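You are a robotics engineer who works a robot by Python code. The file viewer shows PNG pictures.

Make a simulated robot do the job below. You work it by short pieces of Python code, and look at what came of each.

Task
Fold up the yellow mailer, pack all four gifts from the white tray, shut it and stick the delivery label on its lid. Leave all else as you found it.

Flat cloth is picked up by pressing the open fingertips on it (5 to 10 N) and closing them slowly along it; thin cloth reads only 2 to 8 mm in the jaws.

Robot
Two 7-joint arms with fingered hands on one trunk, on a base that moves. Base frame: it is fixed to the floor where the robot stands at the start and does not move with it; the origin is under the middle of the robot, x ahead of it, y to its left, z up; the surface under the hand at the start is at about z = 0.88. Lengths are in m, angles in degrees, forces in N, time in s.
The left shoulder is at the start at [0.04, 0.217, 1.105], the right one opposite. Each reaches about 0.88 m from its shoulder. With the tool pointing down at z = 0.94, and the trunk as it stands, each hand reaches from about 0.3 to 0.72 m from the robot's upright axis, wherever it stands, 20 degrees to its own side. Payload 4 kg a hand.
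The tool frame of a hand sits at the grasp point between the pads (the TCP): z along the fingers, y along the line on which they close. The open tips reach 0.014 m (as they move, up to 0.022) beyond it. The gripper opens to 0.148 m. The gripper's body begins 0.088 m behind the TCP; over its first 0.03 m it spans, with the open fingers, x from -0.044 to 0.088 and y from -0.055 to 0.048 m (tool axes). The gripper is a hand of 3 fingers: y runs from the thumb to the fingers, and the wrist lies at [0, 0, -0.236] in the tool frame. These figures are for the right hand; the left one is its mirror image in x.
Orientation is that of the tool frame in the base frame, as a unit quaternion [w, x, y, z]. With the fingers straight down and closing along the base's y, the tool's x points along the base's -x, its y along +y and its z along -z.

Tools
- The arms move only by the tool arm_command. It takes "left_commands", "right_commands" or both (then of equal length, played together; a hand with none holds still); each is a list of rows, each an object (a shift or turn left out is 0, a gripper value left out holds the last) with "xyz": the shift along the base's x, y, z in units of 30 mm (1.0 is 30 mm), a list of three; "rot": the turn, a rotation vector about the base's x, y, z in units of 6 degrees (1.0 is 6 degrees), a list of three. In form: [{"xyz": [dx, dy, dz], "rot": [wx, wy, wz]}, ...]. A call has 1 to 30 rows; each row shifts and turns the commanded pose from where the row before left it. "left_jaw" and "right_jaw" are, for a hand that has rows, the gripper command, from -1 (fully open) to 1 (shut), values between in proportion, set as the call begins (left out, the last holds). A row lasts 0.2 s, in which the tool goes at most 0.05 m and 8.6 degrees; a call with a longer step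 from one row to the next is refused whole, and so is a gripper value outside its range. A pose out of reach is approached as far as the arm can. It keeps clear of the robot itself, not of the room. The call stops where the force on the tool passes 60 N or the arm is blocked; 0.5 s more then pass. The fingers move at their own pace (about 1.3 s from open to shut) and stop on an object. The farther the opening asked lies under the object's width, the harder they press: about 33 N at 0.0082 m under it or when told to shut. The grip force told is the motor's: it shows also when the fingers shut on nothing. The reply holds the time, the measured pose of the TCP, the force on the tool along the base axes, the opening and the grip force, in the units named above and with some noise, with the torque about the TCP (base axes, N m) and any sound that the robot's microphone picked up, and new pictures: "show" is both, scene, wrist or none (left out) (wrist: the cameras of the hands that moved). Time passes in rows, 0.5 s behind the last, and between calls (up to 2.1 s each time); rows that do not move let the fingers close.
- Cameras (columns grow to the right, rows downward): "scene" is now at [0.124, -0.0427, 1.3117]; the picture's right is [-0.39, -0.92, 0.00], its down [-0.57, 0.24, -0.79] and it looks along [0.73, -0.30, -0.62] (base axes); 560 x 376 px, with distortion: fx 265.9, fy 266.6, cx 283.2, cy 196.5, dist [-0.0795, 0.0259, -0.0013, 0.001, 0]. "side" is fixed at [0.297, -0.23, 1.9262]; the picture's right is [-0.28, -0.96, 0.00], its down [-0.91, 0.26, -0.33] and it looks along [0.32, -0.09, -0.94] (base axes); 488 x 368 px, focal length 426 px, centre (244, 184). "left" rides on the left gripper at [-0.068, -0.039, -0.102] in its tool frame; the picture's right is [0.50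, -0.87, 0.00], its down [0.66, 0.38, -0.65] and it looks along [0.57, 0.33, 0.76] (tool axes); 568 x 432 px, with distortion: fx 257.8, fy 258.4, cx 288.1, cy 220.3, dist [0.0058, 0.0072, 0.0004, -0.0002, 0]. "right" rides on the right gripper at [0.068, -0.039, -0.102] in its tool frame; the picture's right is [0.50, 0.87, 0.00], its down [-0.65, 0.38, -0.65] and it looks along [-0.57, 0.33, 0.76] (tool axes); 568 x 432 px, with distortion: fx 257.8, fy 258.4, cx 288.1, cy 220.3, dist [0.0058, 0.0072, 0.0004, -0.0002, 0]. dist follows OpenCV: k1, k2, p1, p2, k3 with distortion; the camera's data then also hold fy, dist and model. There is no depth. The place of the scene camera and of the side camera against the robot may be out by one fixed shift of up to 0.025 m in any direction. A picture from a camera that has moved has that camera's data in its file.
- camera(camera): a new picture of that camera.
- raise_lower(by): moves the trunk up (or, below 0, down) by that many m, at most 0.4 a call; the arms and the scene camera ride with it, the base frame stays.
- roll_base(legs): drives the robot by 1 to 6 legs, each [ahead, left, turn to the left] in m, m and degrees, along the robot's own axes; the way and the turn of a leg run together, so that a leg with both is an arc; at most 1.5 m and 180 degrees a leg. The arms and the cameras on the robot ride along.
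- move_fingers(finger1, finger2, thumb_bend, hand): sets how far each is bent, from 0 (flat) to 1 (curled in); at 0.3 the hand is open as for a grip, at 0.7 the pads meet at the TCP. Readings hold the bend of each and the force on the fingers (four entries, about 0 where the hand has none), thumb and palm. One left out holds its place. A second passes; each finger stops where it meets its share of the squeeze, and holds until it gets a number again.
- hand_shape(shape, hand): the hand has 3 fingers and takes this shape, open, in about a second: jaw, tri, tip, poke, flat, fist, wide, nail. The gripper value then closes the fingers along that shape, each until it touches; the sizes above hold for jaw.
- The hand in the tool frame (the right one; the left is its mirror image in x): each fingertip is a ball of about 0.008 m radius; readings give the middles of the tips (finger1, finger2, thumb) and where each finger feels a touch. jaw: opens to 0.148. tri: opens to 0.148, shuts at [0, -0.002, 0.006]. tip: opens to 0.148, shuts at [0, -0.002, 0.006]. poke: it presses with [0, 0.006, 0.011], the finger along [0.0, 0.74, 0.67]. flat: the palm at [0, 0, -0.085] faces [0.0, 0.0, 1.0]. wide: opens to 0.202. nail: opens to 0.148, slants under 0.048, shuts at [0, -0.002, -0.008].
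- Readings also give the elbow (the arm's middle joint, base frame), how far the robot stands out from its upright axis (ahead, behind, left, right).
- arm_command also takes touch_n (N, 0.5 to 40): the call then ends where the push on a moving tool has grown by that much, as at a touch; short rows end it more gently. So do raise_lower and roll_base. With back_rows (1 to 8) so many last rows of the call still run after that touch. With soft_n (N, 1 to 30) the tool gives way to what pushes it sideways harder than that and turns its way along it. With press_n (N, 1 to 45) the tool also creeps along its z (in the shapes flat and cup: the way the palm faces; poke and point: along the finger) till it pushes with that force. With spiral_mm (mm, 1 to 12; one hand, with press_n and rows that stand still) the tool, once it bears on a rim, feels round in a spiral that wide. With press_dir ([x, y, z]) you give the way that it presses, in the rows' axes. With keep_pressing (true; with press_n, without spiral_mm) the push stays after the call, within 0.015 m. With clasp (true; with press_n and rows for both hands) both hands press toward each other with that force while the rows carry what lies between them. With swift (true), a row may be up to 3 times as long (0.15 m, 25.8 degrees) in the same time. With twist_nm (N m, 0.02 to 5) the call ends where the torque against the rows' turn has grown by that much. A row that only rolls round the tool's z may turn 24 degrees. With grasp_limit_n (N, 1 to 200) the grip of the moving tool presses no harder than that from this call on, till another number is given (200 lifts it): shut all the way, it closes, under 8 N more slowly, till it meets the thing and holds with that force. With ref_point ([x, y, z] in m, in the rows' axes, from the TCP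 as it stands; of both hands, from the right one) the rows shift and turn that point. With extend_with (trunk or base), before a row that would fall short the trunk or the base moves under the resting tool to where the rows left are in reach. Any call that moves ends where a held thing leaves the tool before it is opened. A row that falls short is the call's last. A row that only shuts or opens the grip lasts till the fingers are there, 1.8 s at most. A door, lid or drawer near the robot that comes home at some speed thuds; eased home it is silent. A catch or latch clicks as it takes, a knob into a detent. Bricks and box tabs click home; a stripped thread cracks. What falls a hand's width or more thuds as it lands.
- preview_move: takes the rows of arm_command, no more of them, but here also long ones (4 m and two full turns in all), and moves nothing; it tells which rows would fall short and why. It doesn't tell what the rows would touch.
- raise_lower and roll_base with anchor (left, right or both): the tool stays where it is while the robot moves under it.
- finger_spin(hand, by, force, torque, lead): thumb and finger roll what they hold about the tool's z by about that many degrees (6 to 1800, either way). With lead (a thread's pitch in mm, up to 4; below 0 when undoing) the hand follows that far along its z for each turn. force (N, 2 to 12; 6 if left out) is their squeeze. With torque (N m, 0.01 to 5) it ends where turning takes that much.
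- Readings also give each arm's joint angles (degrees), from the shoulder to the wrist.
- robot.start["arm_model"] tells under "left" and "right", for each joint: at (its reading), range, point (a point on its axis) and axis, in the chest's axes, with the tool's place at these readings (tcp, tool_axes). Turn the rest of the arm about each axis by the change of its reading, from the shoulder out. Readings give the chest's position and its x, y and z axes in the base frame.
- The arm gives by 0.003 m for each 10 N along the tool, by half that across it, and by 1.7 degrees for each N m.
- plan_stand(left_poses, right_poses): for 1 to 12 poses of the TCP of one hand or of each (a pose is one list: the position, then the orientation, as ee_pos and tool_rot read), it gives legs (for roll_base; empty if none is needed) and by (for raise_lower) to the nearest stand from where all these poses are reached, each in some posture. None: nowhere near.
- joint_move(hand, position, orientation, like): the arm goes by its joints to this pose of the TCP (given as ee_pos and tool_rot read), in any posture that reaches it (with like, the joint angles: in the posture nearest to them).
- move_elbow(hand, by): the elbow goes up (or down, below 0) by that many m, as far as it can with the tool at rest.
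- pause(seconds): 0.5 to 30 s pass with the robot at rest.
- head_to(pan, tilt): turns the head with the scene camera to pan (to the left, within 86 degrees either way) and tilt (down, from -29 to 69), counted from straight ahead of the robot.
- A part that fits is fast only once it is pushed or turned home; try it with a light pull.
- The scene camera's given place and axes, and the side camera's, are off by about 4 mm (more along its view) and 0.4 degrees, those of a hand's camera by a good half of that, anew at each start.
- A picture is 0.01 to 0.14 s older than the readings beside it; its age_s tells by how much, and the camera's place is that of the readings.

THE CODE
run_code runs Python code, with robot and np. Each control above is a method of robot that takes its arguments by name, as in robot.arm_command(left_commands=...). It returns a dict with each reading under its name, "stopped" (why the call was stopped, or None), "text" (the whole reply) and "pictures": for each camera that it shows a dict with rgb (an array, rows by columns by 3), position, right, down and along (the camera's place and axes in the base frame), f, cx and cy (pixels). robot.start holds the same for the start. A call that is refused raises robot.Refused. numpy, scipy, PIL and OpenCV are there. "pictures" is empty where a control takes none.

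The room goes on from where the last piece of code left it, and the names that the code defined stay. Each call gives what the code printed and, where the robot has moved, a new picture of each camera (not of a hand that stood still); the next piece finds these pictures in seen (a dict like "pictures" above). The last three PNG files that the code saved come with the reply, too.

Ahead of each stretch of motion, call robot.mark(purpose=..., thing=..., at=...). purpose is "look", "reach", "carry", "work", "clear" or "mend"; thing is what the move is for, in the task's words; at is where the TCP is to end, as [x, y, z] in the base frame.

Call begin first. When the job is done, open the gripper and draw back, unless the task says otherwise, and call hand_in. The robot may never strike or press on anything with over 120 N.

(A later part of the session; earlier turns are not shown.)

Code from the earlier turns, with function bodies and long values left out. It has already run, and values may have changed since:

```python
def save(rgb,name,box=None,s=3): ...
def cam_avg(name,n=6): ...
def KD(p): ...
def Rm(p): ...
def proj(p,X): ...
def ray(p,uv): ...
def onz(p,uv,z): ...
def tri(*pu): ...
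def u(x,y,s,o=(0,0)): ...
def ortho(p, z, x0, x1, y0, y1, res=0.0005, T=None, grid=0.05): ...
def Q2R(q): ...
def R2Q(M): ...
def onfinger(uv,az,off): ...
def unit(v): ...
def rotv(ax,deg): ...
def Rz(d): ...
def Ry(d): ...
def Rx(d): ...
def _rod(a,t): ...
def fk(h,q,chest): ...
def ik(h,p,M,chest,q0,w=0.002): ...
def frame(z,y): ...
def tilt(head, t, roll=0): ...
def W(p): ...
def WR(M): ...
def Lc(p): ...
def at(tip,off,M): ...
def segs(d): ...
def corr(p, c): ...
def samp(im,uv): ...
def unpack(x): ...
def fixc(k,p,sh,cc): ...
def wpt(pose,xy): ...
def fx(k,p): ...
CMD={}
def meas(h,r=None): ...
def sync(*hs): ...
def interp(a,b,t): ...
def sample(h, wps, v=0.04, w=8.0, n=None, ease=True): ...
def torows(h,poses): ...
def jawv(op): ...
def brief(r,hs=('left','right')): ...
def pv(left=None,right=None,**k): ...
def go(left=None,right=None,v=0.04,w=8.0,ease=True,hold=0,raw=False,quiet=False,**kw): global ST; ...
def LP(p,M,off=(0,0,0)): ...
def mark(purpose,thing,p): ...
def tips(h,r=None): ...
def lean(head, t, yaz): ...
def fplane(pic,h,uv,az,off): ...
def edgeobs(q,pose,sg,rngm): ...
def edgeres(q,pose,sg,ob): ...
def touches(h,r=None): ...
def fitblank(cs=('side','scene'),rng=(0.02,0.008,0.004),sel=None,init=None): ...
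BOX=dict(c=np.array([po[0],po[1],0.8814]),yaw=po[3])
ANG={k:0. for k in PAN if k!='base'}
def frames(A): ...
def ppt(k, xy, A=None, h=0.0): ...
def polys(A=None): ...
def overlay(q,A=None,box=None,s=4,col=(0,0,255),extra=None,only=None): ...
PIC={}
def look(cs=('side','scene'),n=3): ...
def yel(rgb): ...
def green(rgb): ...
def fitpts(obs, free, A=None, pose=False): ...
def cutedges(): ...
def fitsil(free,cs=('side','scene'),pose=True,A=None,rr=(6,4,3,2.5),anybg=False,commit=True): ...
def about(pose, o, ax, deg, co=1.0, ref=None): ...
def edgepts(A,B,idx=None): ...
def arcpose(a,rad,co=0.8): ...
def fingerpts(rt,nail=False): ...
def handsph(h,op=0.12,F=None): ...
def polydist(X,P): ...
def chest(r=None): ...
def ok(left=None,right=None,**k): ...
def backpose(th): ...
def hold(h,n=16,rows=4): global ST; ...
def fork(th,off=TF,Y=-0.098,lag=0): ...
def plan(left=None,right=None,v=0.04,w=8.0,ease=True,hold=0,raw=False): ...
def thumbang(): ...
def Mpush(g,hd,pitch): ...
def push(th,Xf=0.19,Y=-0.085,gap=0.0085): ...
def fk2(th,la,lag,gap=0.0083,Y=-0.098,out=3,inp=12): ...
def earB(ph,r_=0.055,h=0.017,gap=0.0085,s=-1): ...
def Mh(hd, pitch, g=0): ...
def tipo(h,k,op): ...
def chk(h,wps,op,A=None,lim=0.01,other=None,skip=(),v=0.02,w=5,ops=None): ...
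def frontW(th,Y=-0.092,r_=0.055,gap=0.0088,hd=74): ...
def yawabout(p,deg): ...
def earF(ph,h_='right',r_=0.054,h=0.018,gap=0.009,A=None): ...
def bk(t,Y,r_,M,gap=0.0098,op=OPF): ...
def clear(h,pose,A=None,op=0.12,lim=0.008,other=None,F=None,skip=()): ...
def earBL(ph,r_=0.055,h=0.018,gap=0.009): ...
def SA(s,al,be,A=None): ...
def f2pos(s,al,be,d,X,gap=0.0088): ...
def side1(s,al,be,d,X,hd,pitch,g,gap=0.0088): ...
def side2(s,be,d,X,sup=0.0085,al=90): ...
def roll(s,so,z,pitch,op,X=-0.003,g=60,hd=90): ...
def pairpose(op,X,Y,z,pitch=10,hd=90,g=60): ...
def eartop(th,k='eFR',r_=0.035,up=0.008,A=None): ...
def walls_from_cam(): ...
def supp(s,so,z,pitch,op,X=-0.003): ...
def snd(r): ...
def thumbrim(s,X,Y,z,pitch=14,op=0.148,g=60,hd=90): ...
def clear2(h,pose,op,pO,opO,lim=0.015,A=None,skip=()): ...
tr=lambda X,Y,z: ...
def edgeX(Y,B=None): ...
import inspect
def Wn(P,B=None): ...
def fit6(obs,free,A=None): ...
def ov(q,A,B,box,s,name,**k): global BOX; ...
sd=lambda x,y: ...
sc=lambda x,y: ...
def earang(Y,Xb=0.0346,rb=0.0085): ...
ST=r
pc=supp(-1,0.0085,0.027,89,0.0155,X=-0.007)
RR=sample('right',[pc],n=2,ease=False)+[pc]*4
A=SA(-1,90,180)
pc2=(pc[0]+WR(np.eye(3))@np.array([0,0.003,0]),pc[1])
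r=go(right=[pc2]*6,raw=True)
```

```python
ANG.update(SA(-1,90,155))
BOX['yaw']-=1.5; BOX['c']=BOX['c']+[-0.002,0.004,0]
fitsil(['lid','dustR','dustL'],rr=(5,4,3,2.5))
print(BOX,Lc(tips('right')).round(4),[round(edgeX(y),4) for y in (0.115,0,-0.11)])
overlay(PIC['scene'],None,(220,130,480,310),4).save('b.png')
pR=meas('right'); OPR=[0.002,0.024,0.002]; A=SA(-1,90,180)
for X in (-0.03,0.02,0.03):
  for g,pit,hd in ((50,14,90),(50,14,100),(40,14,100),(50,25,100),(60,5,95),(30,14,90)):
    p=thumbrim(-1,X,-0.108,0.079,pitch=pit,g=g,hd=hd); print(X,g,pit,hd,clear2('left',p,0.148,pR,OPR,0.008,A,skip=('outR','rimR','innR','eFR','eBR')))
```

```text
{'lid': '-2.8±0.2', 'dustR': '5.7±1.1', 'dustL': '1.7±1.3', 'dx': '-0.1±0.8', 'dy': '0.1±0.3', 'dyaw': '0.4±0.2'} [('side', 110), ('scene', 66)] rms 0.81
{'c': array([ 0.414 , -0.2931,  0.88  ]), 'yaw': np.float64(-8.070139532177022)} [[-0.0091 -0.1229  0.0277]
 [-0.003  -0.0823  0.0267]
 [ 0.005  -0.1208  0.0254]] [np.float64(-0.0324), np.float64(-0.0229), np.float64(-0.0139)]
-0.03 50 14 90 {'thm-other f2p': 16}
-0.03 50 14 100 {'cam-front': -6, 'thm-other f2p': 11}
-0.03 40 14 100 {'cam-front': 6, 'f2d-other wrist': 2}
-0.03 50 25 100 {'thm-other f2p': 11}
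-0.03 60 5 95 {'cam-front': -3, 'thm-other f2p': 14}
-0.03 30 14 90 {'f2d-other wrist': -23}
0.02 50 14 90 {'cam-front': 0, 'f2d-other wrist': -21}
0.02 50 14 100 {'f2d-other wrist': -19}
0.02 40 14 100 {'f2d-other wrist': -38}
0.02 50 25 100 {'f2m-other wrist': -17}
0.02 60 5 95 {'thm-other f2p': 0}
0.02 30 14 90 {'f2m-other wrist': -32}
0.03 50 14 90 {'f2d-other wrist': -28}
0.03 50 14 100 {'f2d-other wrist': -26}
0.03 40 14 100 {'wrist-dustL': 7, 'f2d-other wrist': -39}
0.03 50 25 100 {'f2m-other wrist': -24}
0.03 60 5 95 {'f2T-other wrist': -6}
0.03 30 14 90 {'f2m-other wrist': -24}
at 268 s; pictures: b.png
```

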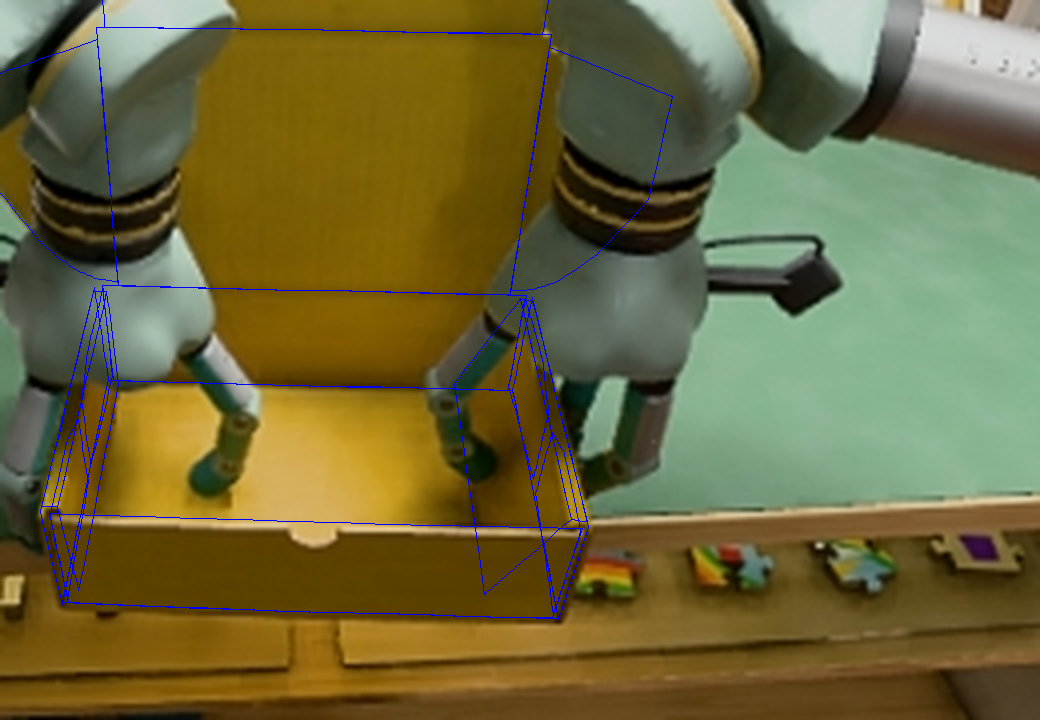

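```python
Bold=dict(BOX); pR=CMD['right']; dW=Rz(-3.4)@np.array([0.083,0,0.0])
pR1=(pR[0]+dW,pR[1])
pL=CMD['left']; OPL=[0.075,0.09,0.078]
l1=(pL[0]+WR(np.eye(3))@np.array([-0.003,0.0,0.03]),pL[1])
l2=(pL[0]+WR(np.eye(3))@np.array([-0.012,-0.005,0.095]),WR(Rx(-14)@Rz(-BOX['yaw'])@pL[1]))
for w in (l1,l2): print(clear2('left',w,OPL,pR,OPR,0.012,A))
Bnew=dict(c=BOX['c']+dW+[-0.006,0,0],yaw=BOX['yaw']+3); BOX=Bnew
l3=thumbrim(-1,-0.035,-0.03,0.105,pitch=22,g=50); l4=thumbrim(-1,-0.03,-0.108,0.087,pitch=14,g=50)
for w,o in ((l2,OPL),(interp(l2,l3,0.5),OPL),(l3,OPL),(l3,0.148),(l4,0.148)): print(Lc(w[0]).round(3),clear2('left',w,o,pR1,OPR,0.012,A))
BOX=Bold
LL=sample('left',[l1,l2,l3],v=0.03,w=7.5); n=len(LL); RR=[pR]*4+sample('right',[pR1],n=n-4)
ok(left=LL,right=RR,raw=True)
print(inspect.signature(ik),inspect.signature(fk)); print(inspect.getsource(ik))
```

```text
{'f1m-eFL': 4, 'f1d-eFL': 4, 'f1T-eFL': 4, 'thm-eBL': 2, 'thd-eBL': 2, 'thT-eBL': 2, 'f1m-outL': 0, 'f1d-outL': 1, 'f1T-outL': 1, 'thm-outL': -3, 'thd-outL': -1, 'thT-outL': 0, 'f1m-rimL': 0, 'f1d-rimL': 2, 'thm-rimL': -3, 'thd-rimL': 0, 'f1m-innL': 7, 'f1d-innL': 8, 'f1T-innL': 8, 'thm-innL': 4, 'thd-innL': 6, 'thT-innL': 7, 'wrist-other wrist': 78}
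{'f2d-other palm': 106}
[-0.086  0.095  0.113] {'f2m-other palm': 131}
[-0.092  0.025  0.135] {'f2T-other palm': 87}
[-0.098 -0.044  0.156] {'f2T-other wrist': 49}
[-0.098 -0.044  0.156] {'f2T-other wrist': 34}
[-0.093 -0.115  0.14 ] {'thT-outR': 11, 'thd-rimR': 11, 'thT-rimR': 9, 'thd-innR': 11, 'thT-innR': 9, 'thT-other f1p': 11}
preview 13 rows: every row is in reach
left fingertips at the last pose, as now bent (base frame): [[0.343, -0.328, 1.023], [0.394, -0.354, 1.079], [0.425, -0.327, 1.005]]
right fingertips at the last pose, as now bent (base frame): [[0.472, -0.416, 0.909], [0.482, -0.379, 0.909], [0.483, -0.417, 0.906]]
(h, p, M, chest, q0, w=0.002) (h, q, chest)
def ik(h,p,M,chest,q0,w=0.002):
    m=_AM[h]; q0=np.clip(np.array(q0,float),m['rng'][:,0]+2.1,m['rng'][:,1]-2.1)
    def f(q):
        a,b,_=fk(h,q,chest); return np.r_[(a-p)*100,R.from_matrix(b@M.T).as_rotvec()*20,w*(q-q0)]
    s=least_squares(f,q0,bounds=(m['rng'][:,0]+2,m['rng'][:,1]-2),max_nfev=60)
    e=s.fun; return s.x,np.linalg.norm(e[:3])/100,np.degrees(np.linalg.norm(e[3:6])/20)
at 268 s; pictures: scene, side
```

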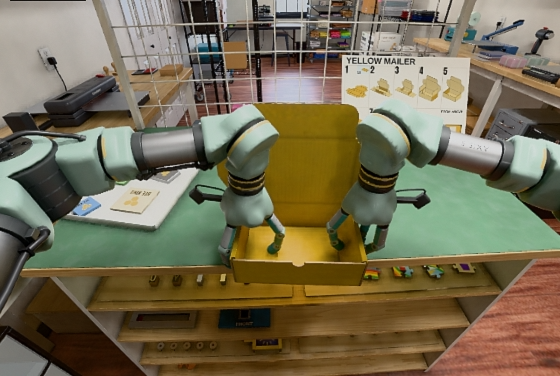

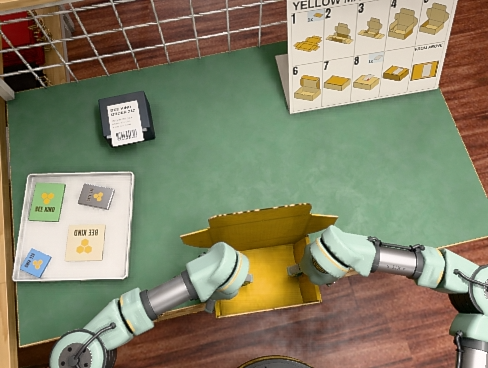

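```python
pm=meas('left')
l1=(pm[0]+WR(np.eye(3))@np.array([-0.002,0.014,0.022]),pL[1])
l2=(pm[0]+WR(np.eye(3))@np.array([-0.012,0.012,0.095]),WR(Rx(-12)@Rz(-BOX['yaw'])@pL[1]))
LL=sample('left',[l1,l2,l3],v=0.028,w=7); n=len(LL); RR=[pR]*5+sample('right',[pR1],n=n-5)
ok(left=LL,right=RR,raw=True)
mark('carry','yellow mailer (slide it fully onto the table)',pR1[0])
r=go(left=LL,right=RR,raw=True)
if not r['stopped']: BOX=dict(Bnew)
print(snd(r),touches('right'),Lc(tips('right')).round(4),r['right_bend'])
look(('side','scene','left'),2)
overlay(PIC['side'],A,(200,150,420,300),5).save('a.png'); overlay(PIC['scene'],A,(200,100,460,280),4).save('b.png')
```

```text
preview 14 rows: every row is in reach
left fingertips at the last pose, as now bent (base frame): [[0.343, -0.329, 1.023], [0.394, -0.355, 1.079], [0.425, -0.327, 1.005]]
right fingertips at the last pose, as now bent (base frame): [[0.472, -0.416, 0.909], [0.482, -0.379, 0.909], [0.483, -0.417, 0.906]]
t 269.3 stopped: stopped in row 3 (left hand): the held thing left the tool; the commanded pose is now the measured one
  left L [-0.0042  0.1135  0.0353] err [  36.3  153.2 -120.8] 74.6deg F [0.2, 0.4, 0.0] ff [0.0, 0.1, 0.0, 0.0, 0.0, 0.0] op 0.0691 q [97, 24, -91, 98, -125, 117, 60]
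  right L [-0.0018 -0.1156  0.0324] err [-82.5   5.9  -0.7] 0.4deg F [-0.6, 0.4, 1.0] ff [0.0, 4.3, 0.0, 0.0, 0.0, 0.0] op 0.0126 q [92, 32, -84, 104, -126, 116, 64]
  > right_touch: [-, [-0.0246, 0.0163, 0.0069], -]
  > left joints allow a turn about the tool's z of: [240.0, -140.0]
  > right joints allow a turn about the tool's z of: [130.0, -240.0]
  > stopped in row 3 (left hand): the held thing left the tool; the commanded pose is now the measured one
[] [(1, [-0.0043, -0.086, 0.0261], [0.0053, -0.0013, 0.0023])] [[-0.0089 -0.1184  0.028 ]
 [-0.0029 -0.0808  0.0285]
 [ 0.0021 -0.1178  0.0265]] [0.71, 0.56, 0.7]
at 269 s; pictures: scene, right, left, side, a.png, b.png
```

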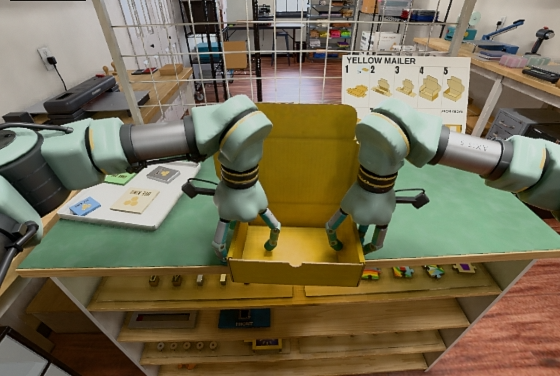

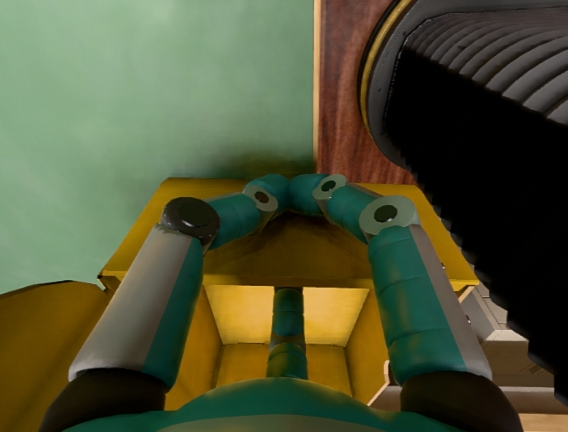

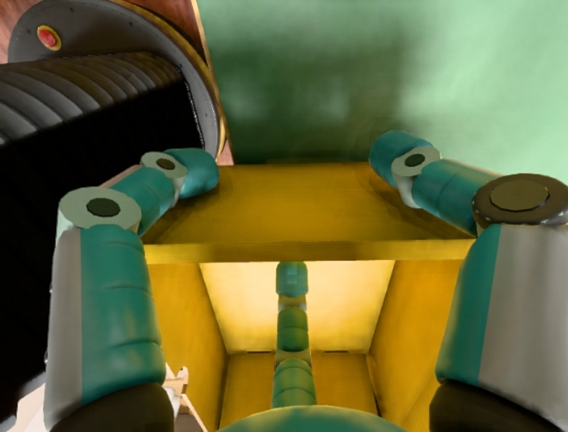

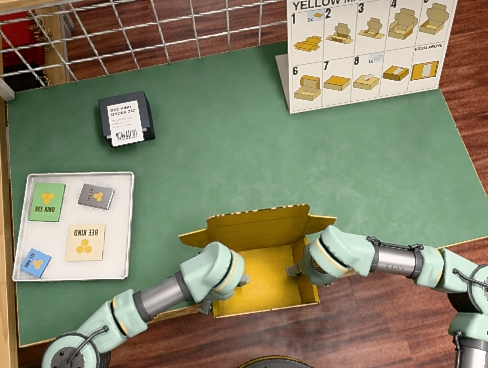

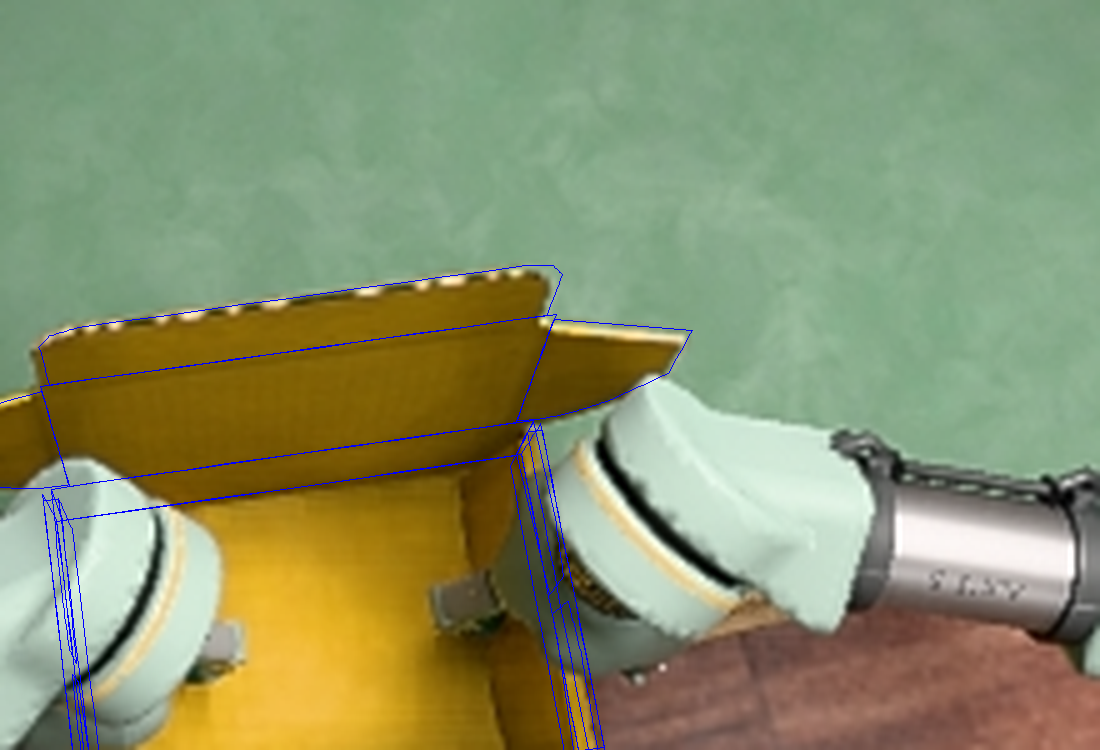

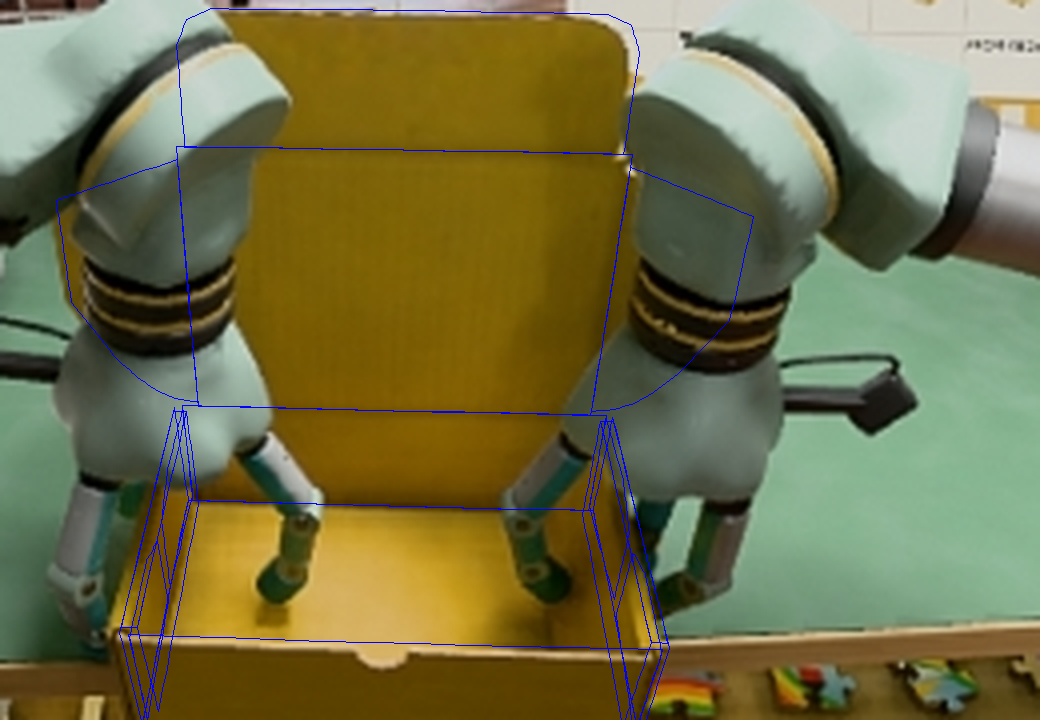

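```python
LL=sample('left',[l2,l3],v=0.028,w=7); n=len(LL); RR=[pR]*4+sample('right',[pR1],n=n-4) if False else None
c=CMD['right']; CMD['right']=pR; RR=[pR]*4+sample('right',[pR1],n=n-4); CMD['right']=c
ok(left=LL,right=RR,raw=True)
mark('carry','yellow mailer (slide it fully onto the table)',pR1[0])
r=go(left=LL,right=RR,raw=True,right_jaw=1,grasp_limit_n=18)
if not r['stopped']: BOX=dict(Bnew)
print(snd(r),touches('right'),Lc(tips('right')).round(4),r['right_bend'])
look(('side','scene','left'),2)
overlay(PIC['side'],A,(200,150,420,300),5).save('a.png'); overlay(PIC['scene'],A,(200,100,460,280),4).save('b.png')
```

```text
preview 13 rows: every row is in reach
left fingertips at the last pose, as now bent (base frame): [[0.344, -0.332, 1.027], [0.396, -0.358, 1.084], [0.426, -0.329, 1.006]]
right fingertips at the last pose, as now bent (base frame): [[0.47, -0.416, 0.909], [0.481, -0.379, 0.909], [0.482, -0.417, 0.907]]
t 273.1 stopped: None
  left L [-0.02   -0.0407  0.1564] err [-1.   2.8  0.3] 0.4deg F [0.4, 0.1, 0.1] ff [0.1, 0.0, 0.1, 0.1, 0.0, 0.0] op 0.0691 q [61, 26, -43, 109, -106, 76, 88]
  right L [ 0.0797 -0.1108  0.0333] err [-1.1 -0.8  0.2] 0.4deg F [0.3, -0.8, 0.5] ff [0.0, 9.1, 0.0, 0.1, 0.0, 0.0] op 0.0102 q [94, 25, -88, 81, -125, 114, 50]
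  > right_touch: [-, [-0.0233, 0.0161, 0.0056], -]
  > left joints allow a turn about the tool's z of: [260.0, -90.0]
  > right joints allow a turn about the tool's z of: [140.0, -220.0]
[] [(1, [-0.0045, -0.0883, 0.028], [0.0036, -0.0024, 0.0015])] [[-0.011  -0.1174  0.0297]
 [-0.0046 -0.084   0.0296]
 [ 0.0004 -0.1185  0.027 ]] [0.71, 0.57, 0.7]
at 273 s; pictures: scene, right, left, side, a.png, b.png
```

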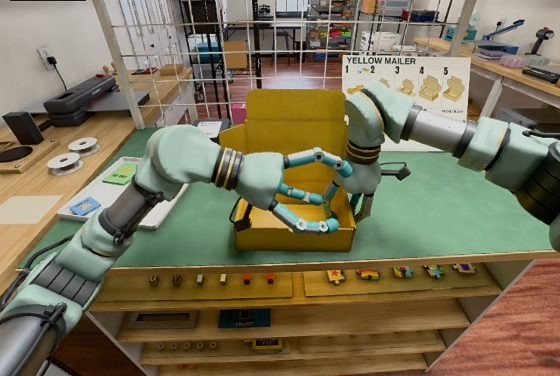

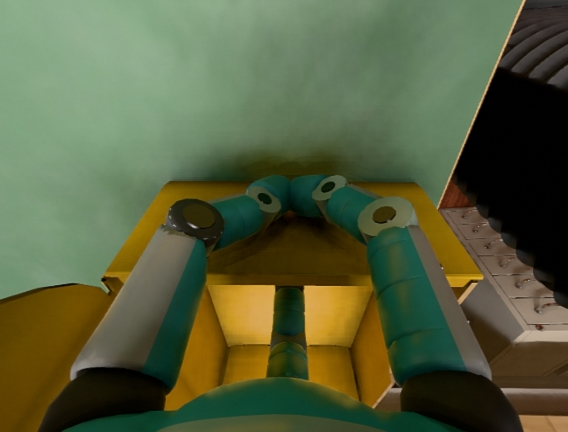

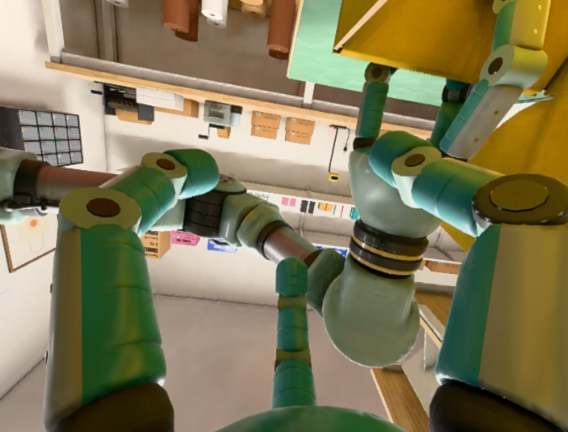

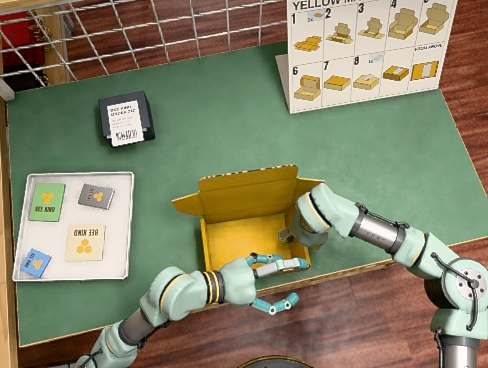

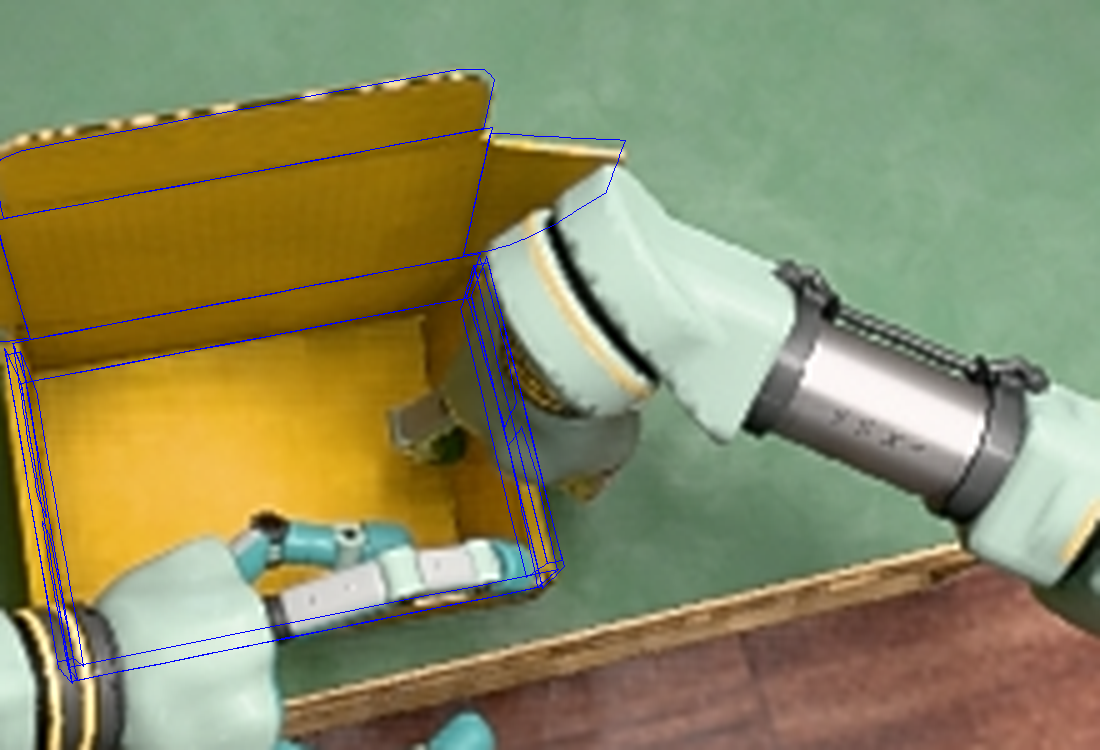

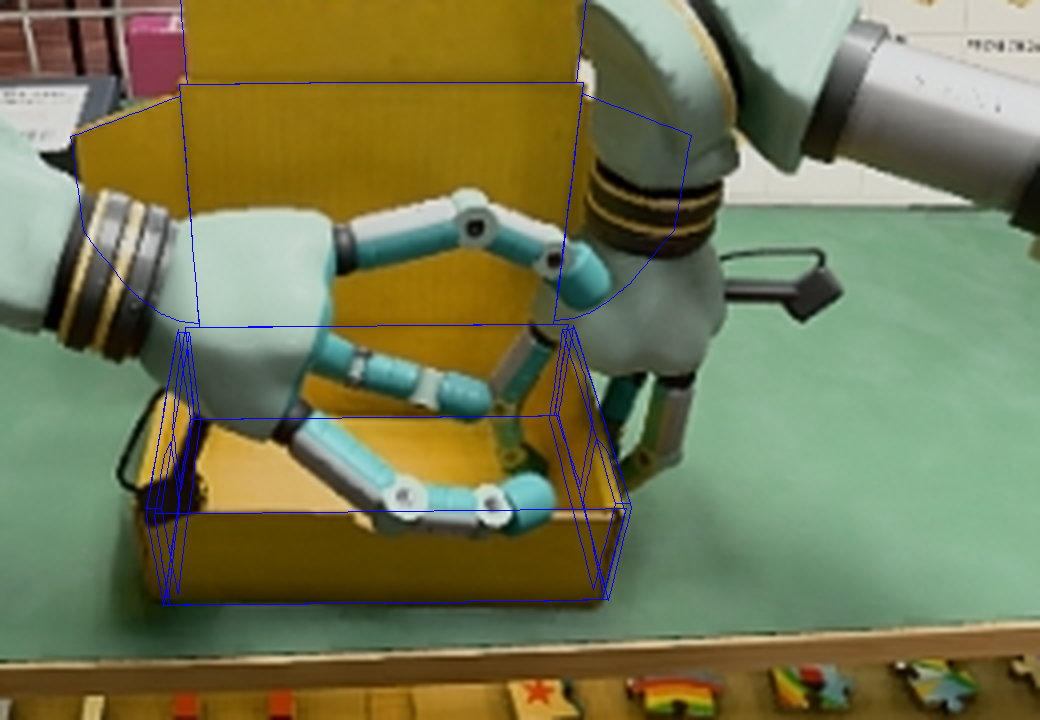

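```python
ANG.update(SA(-1,90,165))
fitsil(['lid','dustR','dustL'],rr=(6,4,3,2.5))
print(BOX,Lc(tips('right')).round(4),[round(edgeX(y),4) for y in (0.115,0,-0.11)])
overlay(PIC['side'],None,(170,150,390,300),5).save('a.png'); overlay(PIC['scene'],None,(200,100,460,280),4).save('b.png')
pR=meas('right')
for X in (-0.03,-0.035):
    l4=thumbrim(-1,X,-0.108,0.087,pitch=14,g=50); print(clear2('left',l4,0.148,pR,OPR,0.012,A))
ok(left=[l4]); print(ST['left_elbow'],ST['right_elbow'])
```

```text
{'lid': '-4.1±0.1', 'dustR': '2.5±1.1', 'dustL': '-4.5±1.0', 'dx': '-2.6±0.3', 'dy': '4.9±0.2', 'dyaw': '-2.0±0.1'} [('side', 133), ('scene', 169)] rms 0.94
{'c': array([ 0.4883, -0.2931,  0.88  ]), 'yaw': np.float64(-7.044124541867453)} [[-0.0038 -0.1223  0.0297]
 [ 0.0014 -0.0887  0.0296]
 [ 0.0076 -0.123   0.027 ]] [np.float64(-0.1046), np.float64(-0.0972), np.float64(-0.0901)]
{'thT-outR': 11, 'thd-rimR': 11, 'thT-rimR': 9, 'thd-innR': 11, 'thT-innR': 9, 'thT-other f1p': 17}
{'thT-outR': 11, 'thd-rimR': 11, 'thT-rimR': 9, 'thd-innR': 11, 'thT-innR': 9, 'thT-other f1p': 17}
preview 2 rows: every row is in reach
left fingertips at the last pose, as now bent (base frame): [[0.332, -0.393, 1.011], [0.383, -0.413, 1.07], [0.413, -0.396, 0.989]]
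[0.3039, 0.092, 0.965] [0.2732, -0.6072, 1.1306]
at 273 s; pictures: scene, side, a.png, b.png
```

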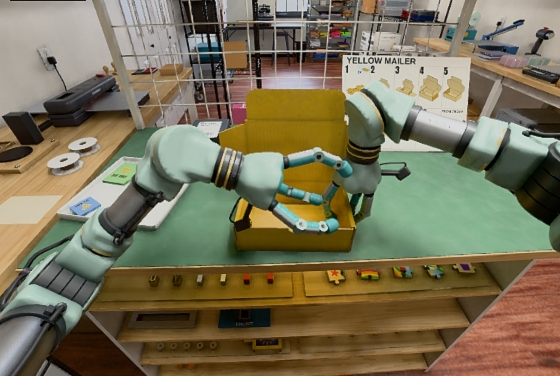

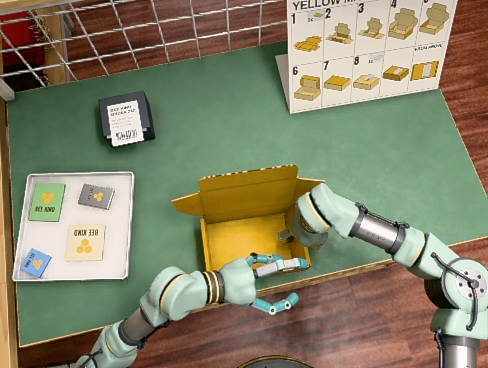

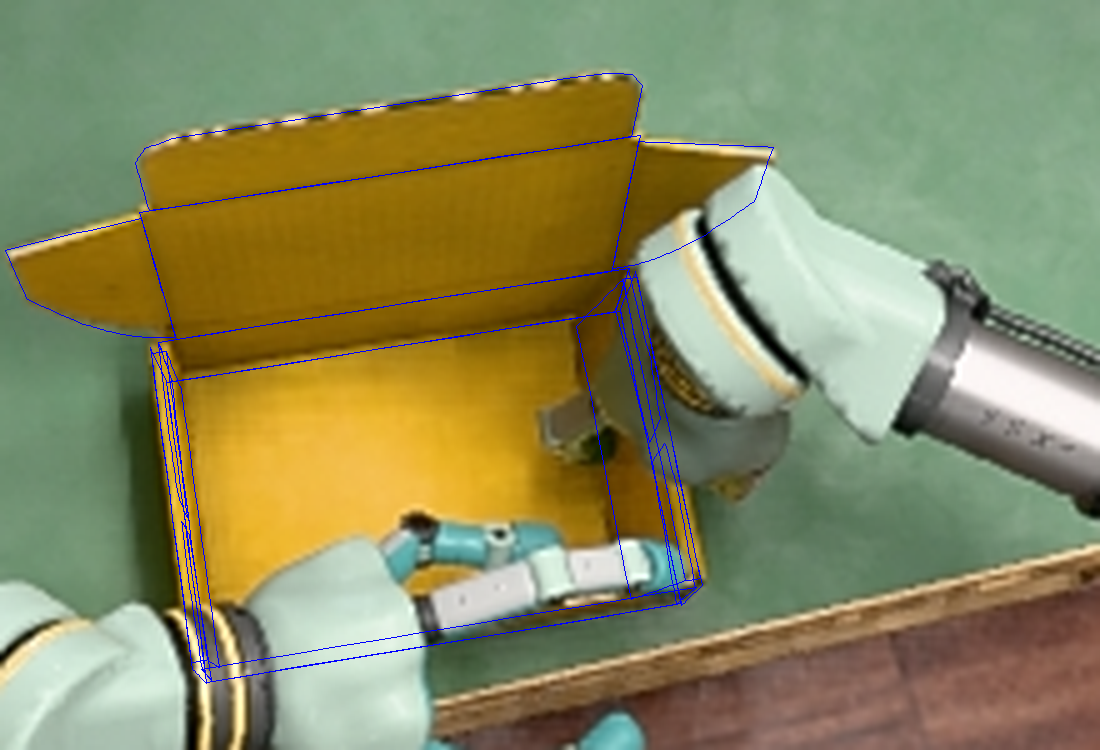

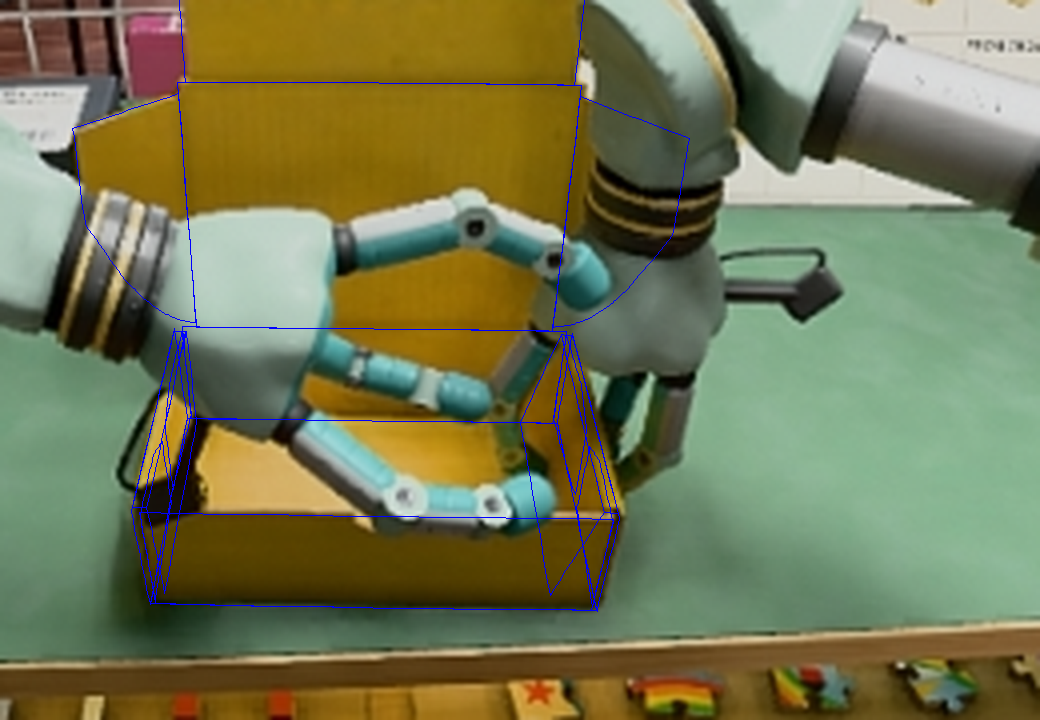

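```python
l4=thumbrim(-1,-0.03,-0.108,0.090,pitch=14,g=50)
LL=sample('left',[l4],n=6)+[l4]*2
pR2=(CMD['right'][0]-[0,0,0.002],CMD['right'][1]); RR=sample('right',[pR2],n=2,ease=False)+[pR2]*6
ok(left=LL,right=RR,raw=True)
mark('work','right inner wall of the yellow mailer',pR2[0])
r=go(left=LL,right=RR,raw=True,left_jaw=-1,right_jaw=1,grasp_limit_n=30)
print(snd(r),touches('right'),Lc(tips('right')).round(4),r['right_bend'],Lc(tips('left')).round(4))
look(('side','scene','left'),2)
overlay(PIC['side'],None,(170,150,390,300),5).save('a.png'); save(PIC['left']['rgb'],'c.png',(300,0,568,200),4)
```

```text
preview 8 rows: every row is in reach
left fingertips at the last pose, as now bent (base frame): [[0.337, -0.394, 1.014], [0.388, -0.414, 1.073], [0.418, -0.397, 0.992]]
right fingertips at the last pose, as now bent (base frame): [[0.471, -0.415, 0.907], [0.479, -0.382, 0.908], [0.481, -0.417, 0.905]]
t 275.2 stopped: None
  left L [-0.0957 -0.1129  0.1427] err [-2.6  2.3  0.1] 0.3deg F [0.3, -0.6, -0.9] ff [0.1, 0.0, 0.1, 0.1, 0.0, 0.0] op 0.1468 q [56, 17, -43, 105, -106, 68, 86]
  right L [ 0.0043 -0.121   0.031 ] err [-0.8 -0.6 -0.1] 0.4deg F [-0.3, -0.5, 1.0] ff [0.0, 10.9, 0.0, 0.0, 0.1, 0.0] op 0.0035 q [94, 25, -88, 80, -125, 114, 50]
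  > left_mean force: [0.36, -0.27, -0.17]
  > right_mean force: [-0.43, -0.47, 0.78]
  > right_touch: [-, [-0.0127, 0.0083, 0.0023], -]
  > left joints allow a turn about the tool's z of: [260.0, -120.0]
  > right joints allow a turn about the tool's z of: [140.0, -220.0]
[] [(1, [0.0034, -0.1059, 0.0289], [0.0059, -0.0007, 0.0004])] [[-0.0044 -0.1194  0.026 ]
 [ 0.0058 -0.1004  0.0293]
 [ 0.0054 -0.1208  0.0247]] [0.71, 0.65, 0.7] [[-0.1723 -0.1121  0.1149]
 [-0.0806 -0.1373  0.2195]
 [-0.0331 -0.1056  0.0902]]
at 275 s; pictures: scene, right, left, side, a.png, c.png
```

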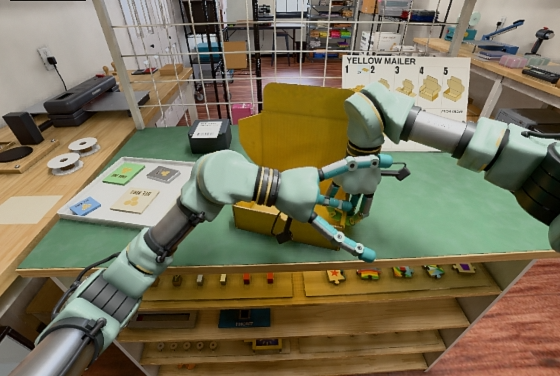

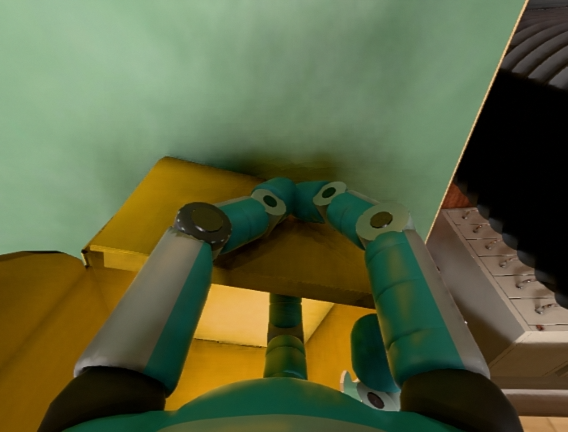

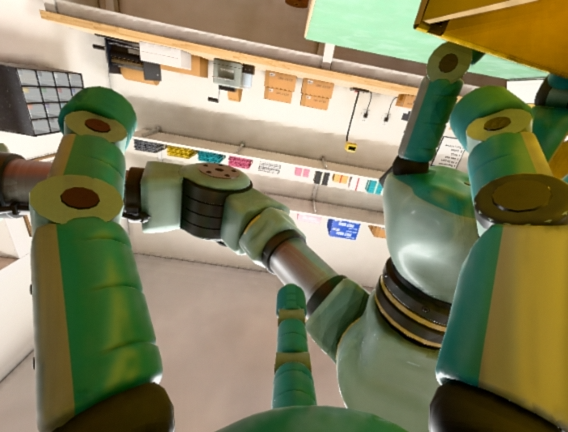

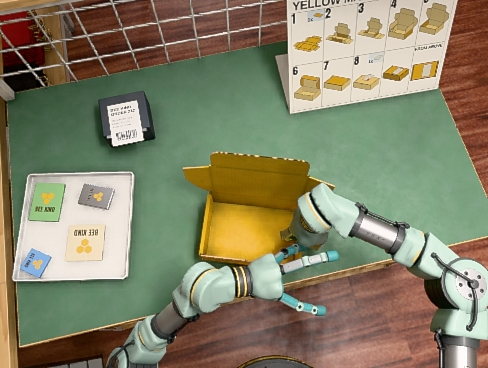

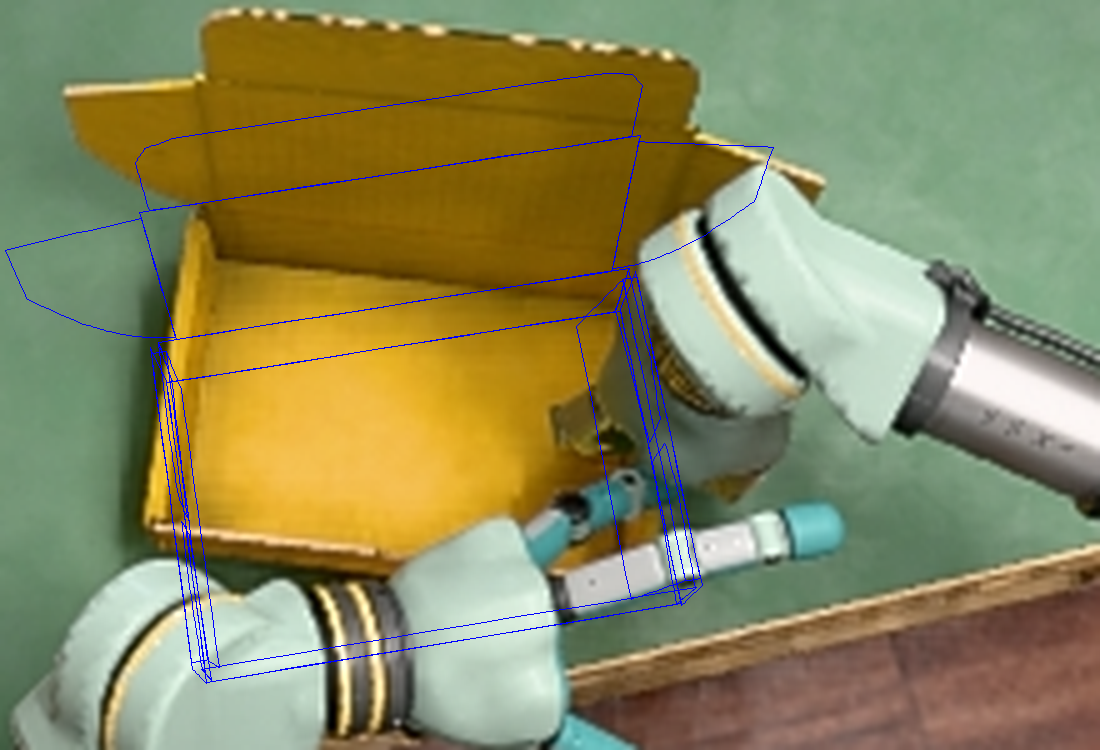

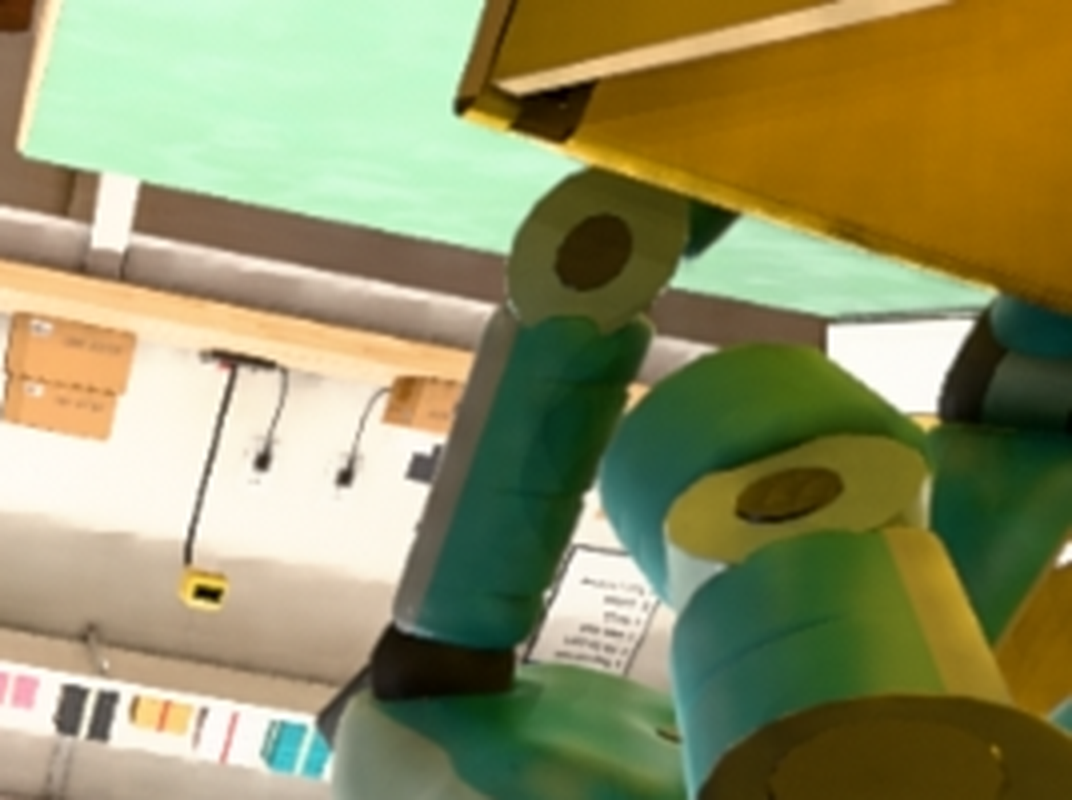

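```python
save(PIC['scene']['rgb'],'b.png',(200,60,460,280),4)
save(PIC['side']['rgb'],'a.png',(170,140,350,290),6)
```

```text
at 275 s; pictures: b.png, a.png
```

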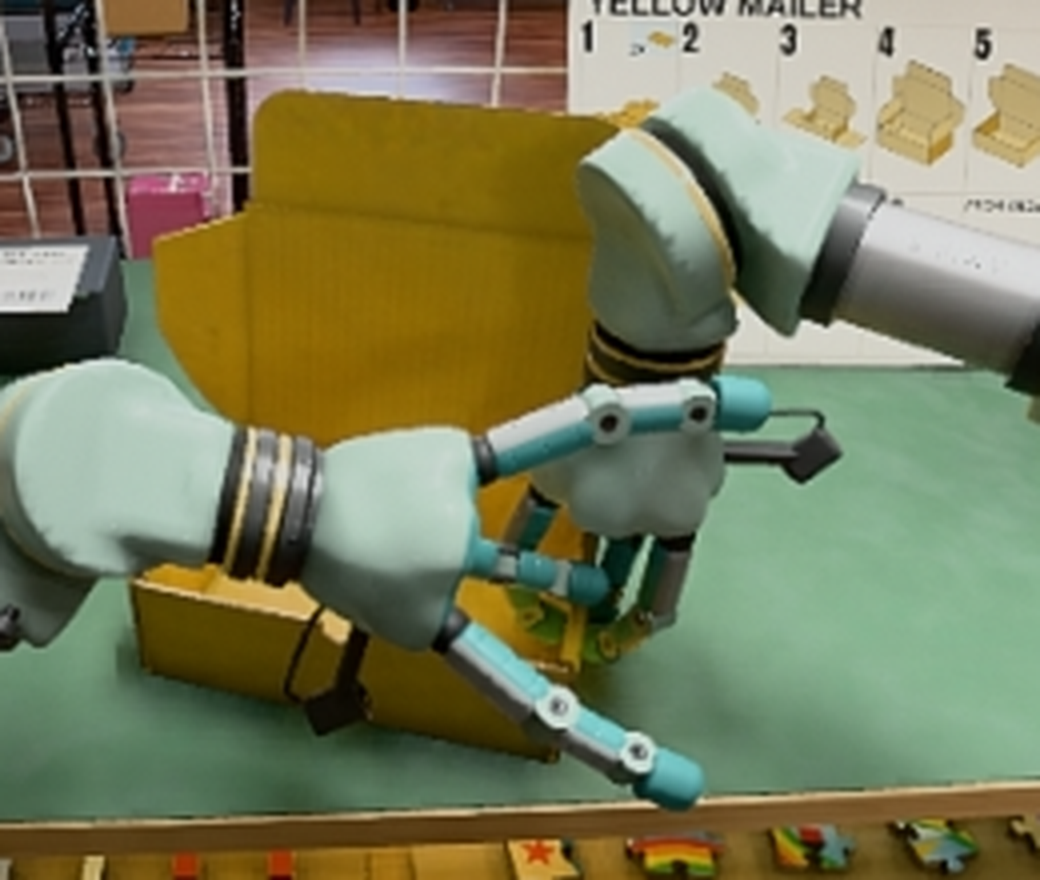

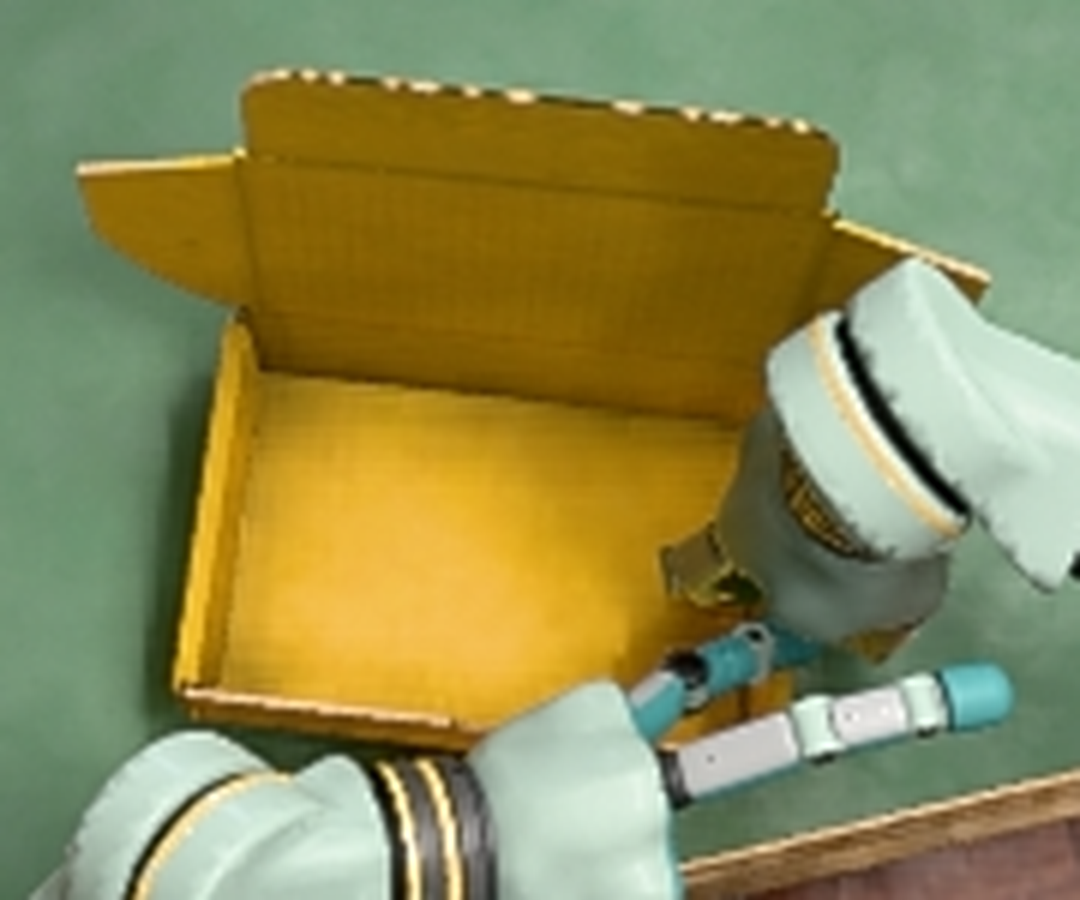

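```python
sd=lambda x,y:np.array([170+x/6-0.5,140+y/6-0.5]); sc=lambda x,y:np.array([200+x/4-0.5,60+y/4-0.5])
ANG.update(SA(-1,90,180)); ANG.update(dustL=3.5,dustR=4)
obs=[('side','lid',(0.2853,0.1038),sd(240,152)),('side','lid',(0.2853,-0.1038),sd(832,215)),('side','dustL',(0.2589,0.1632),sd(78,168)),('side','dustR',(0.2589,-0.1632),sd(992,277)),('side','front',(-0.1418,0.1122),sd(187,688)),('side','back',(0.1415,0.1122),sd(240,311)),('side','base',(0.0737,0.108),sd(260,370)),
('scene','lid',(0.2853,0.1038),sc(246,208)),('scene','dustL',(0.2589,0.1632),sc(154,241)),('scene','front',(-0.1418,0.1122),sc(135,580)),('scene','base',(-0.0737,0.115),sc(141,667)),('scene','base',(-0.0737,-0.115),sc(560,763)),('scene','outR',(-0.0745,-0.183),sc(581,675))]
A1,B1=fit6(obs,['lid'])
ov(PIC['side'],A1,B1,(170,140,350,290),6,'a.png'); ov(PIC['scene'],A1,B1,(200,60,460,280),4,'b.png')
for k,xy in (('base',(-0.0737,0.115)),('base',(0.0737,0.115)),('base',(-0.0737,-0.115)),('base',(0.0737,-0.115))): print(Wn(ppt(k,xy,A1),B1).round(4))
```

```text
{'lid': -2.2, 'dx': 33.3, 'dy': -6.8, 'dz': -1.8, 'dyaw': -15.6, 'roll': 0.3, 'pitch': 0.7} res [0.0, -0.2, 0.8, -0.0, 0.1, 1.3, 0.1, -0.3, -0.4, 0.1, 0.1, 0.2, 0.1, 0.1, 0.8, -0.6, -0.4, 0.3, 0.3, -0.1, 1.3, 0.7, -1.7, 0.0, -2.2, -1.2]
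[ 0.4979 -0.1655  0.881 ]
[ 0.6339 -0.2223  0.8792]
[ 0.4092 -0.3777  0.8797]
[ 0.5453 -0.4345  0.8778]
at 275 s; pictures: a.png, b.png
```

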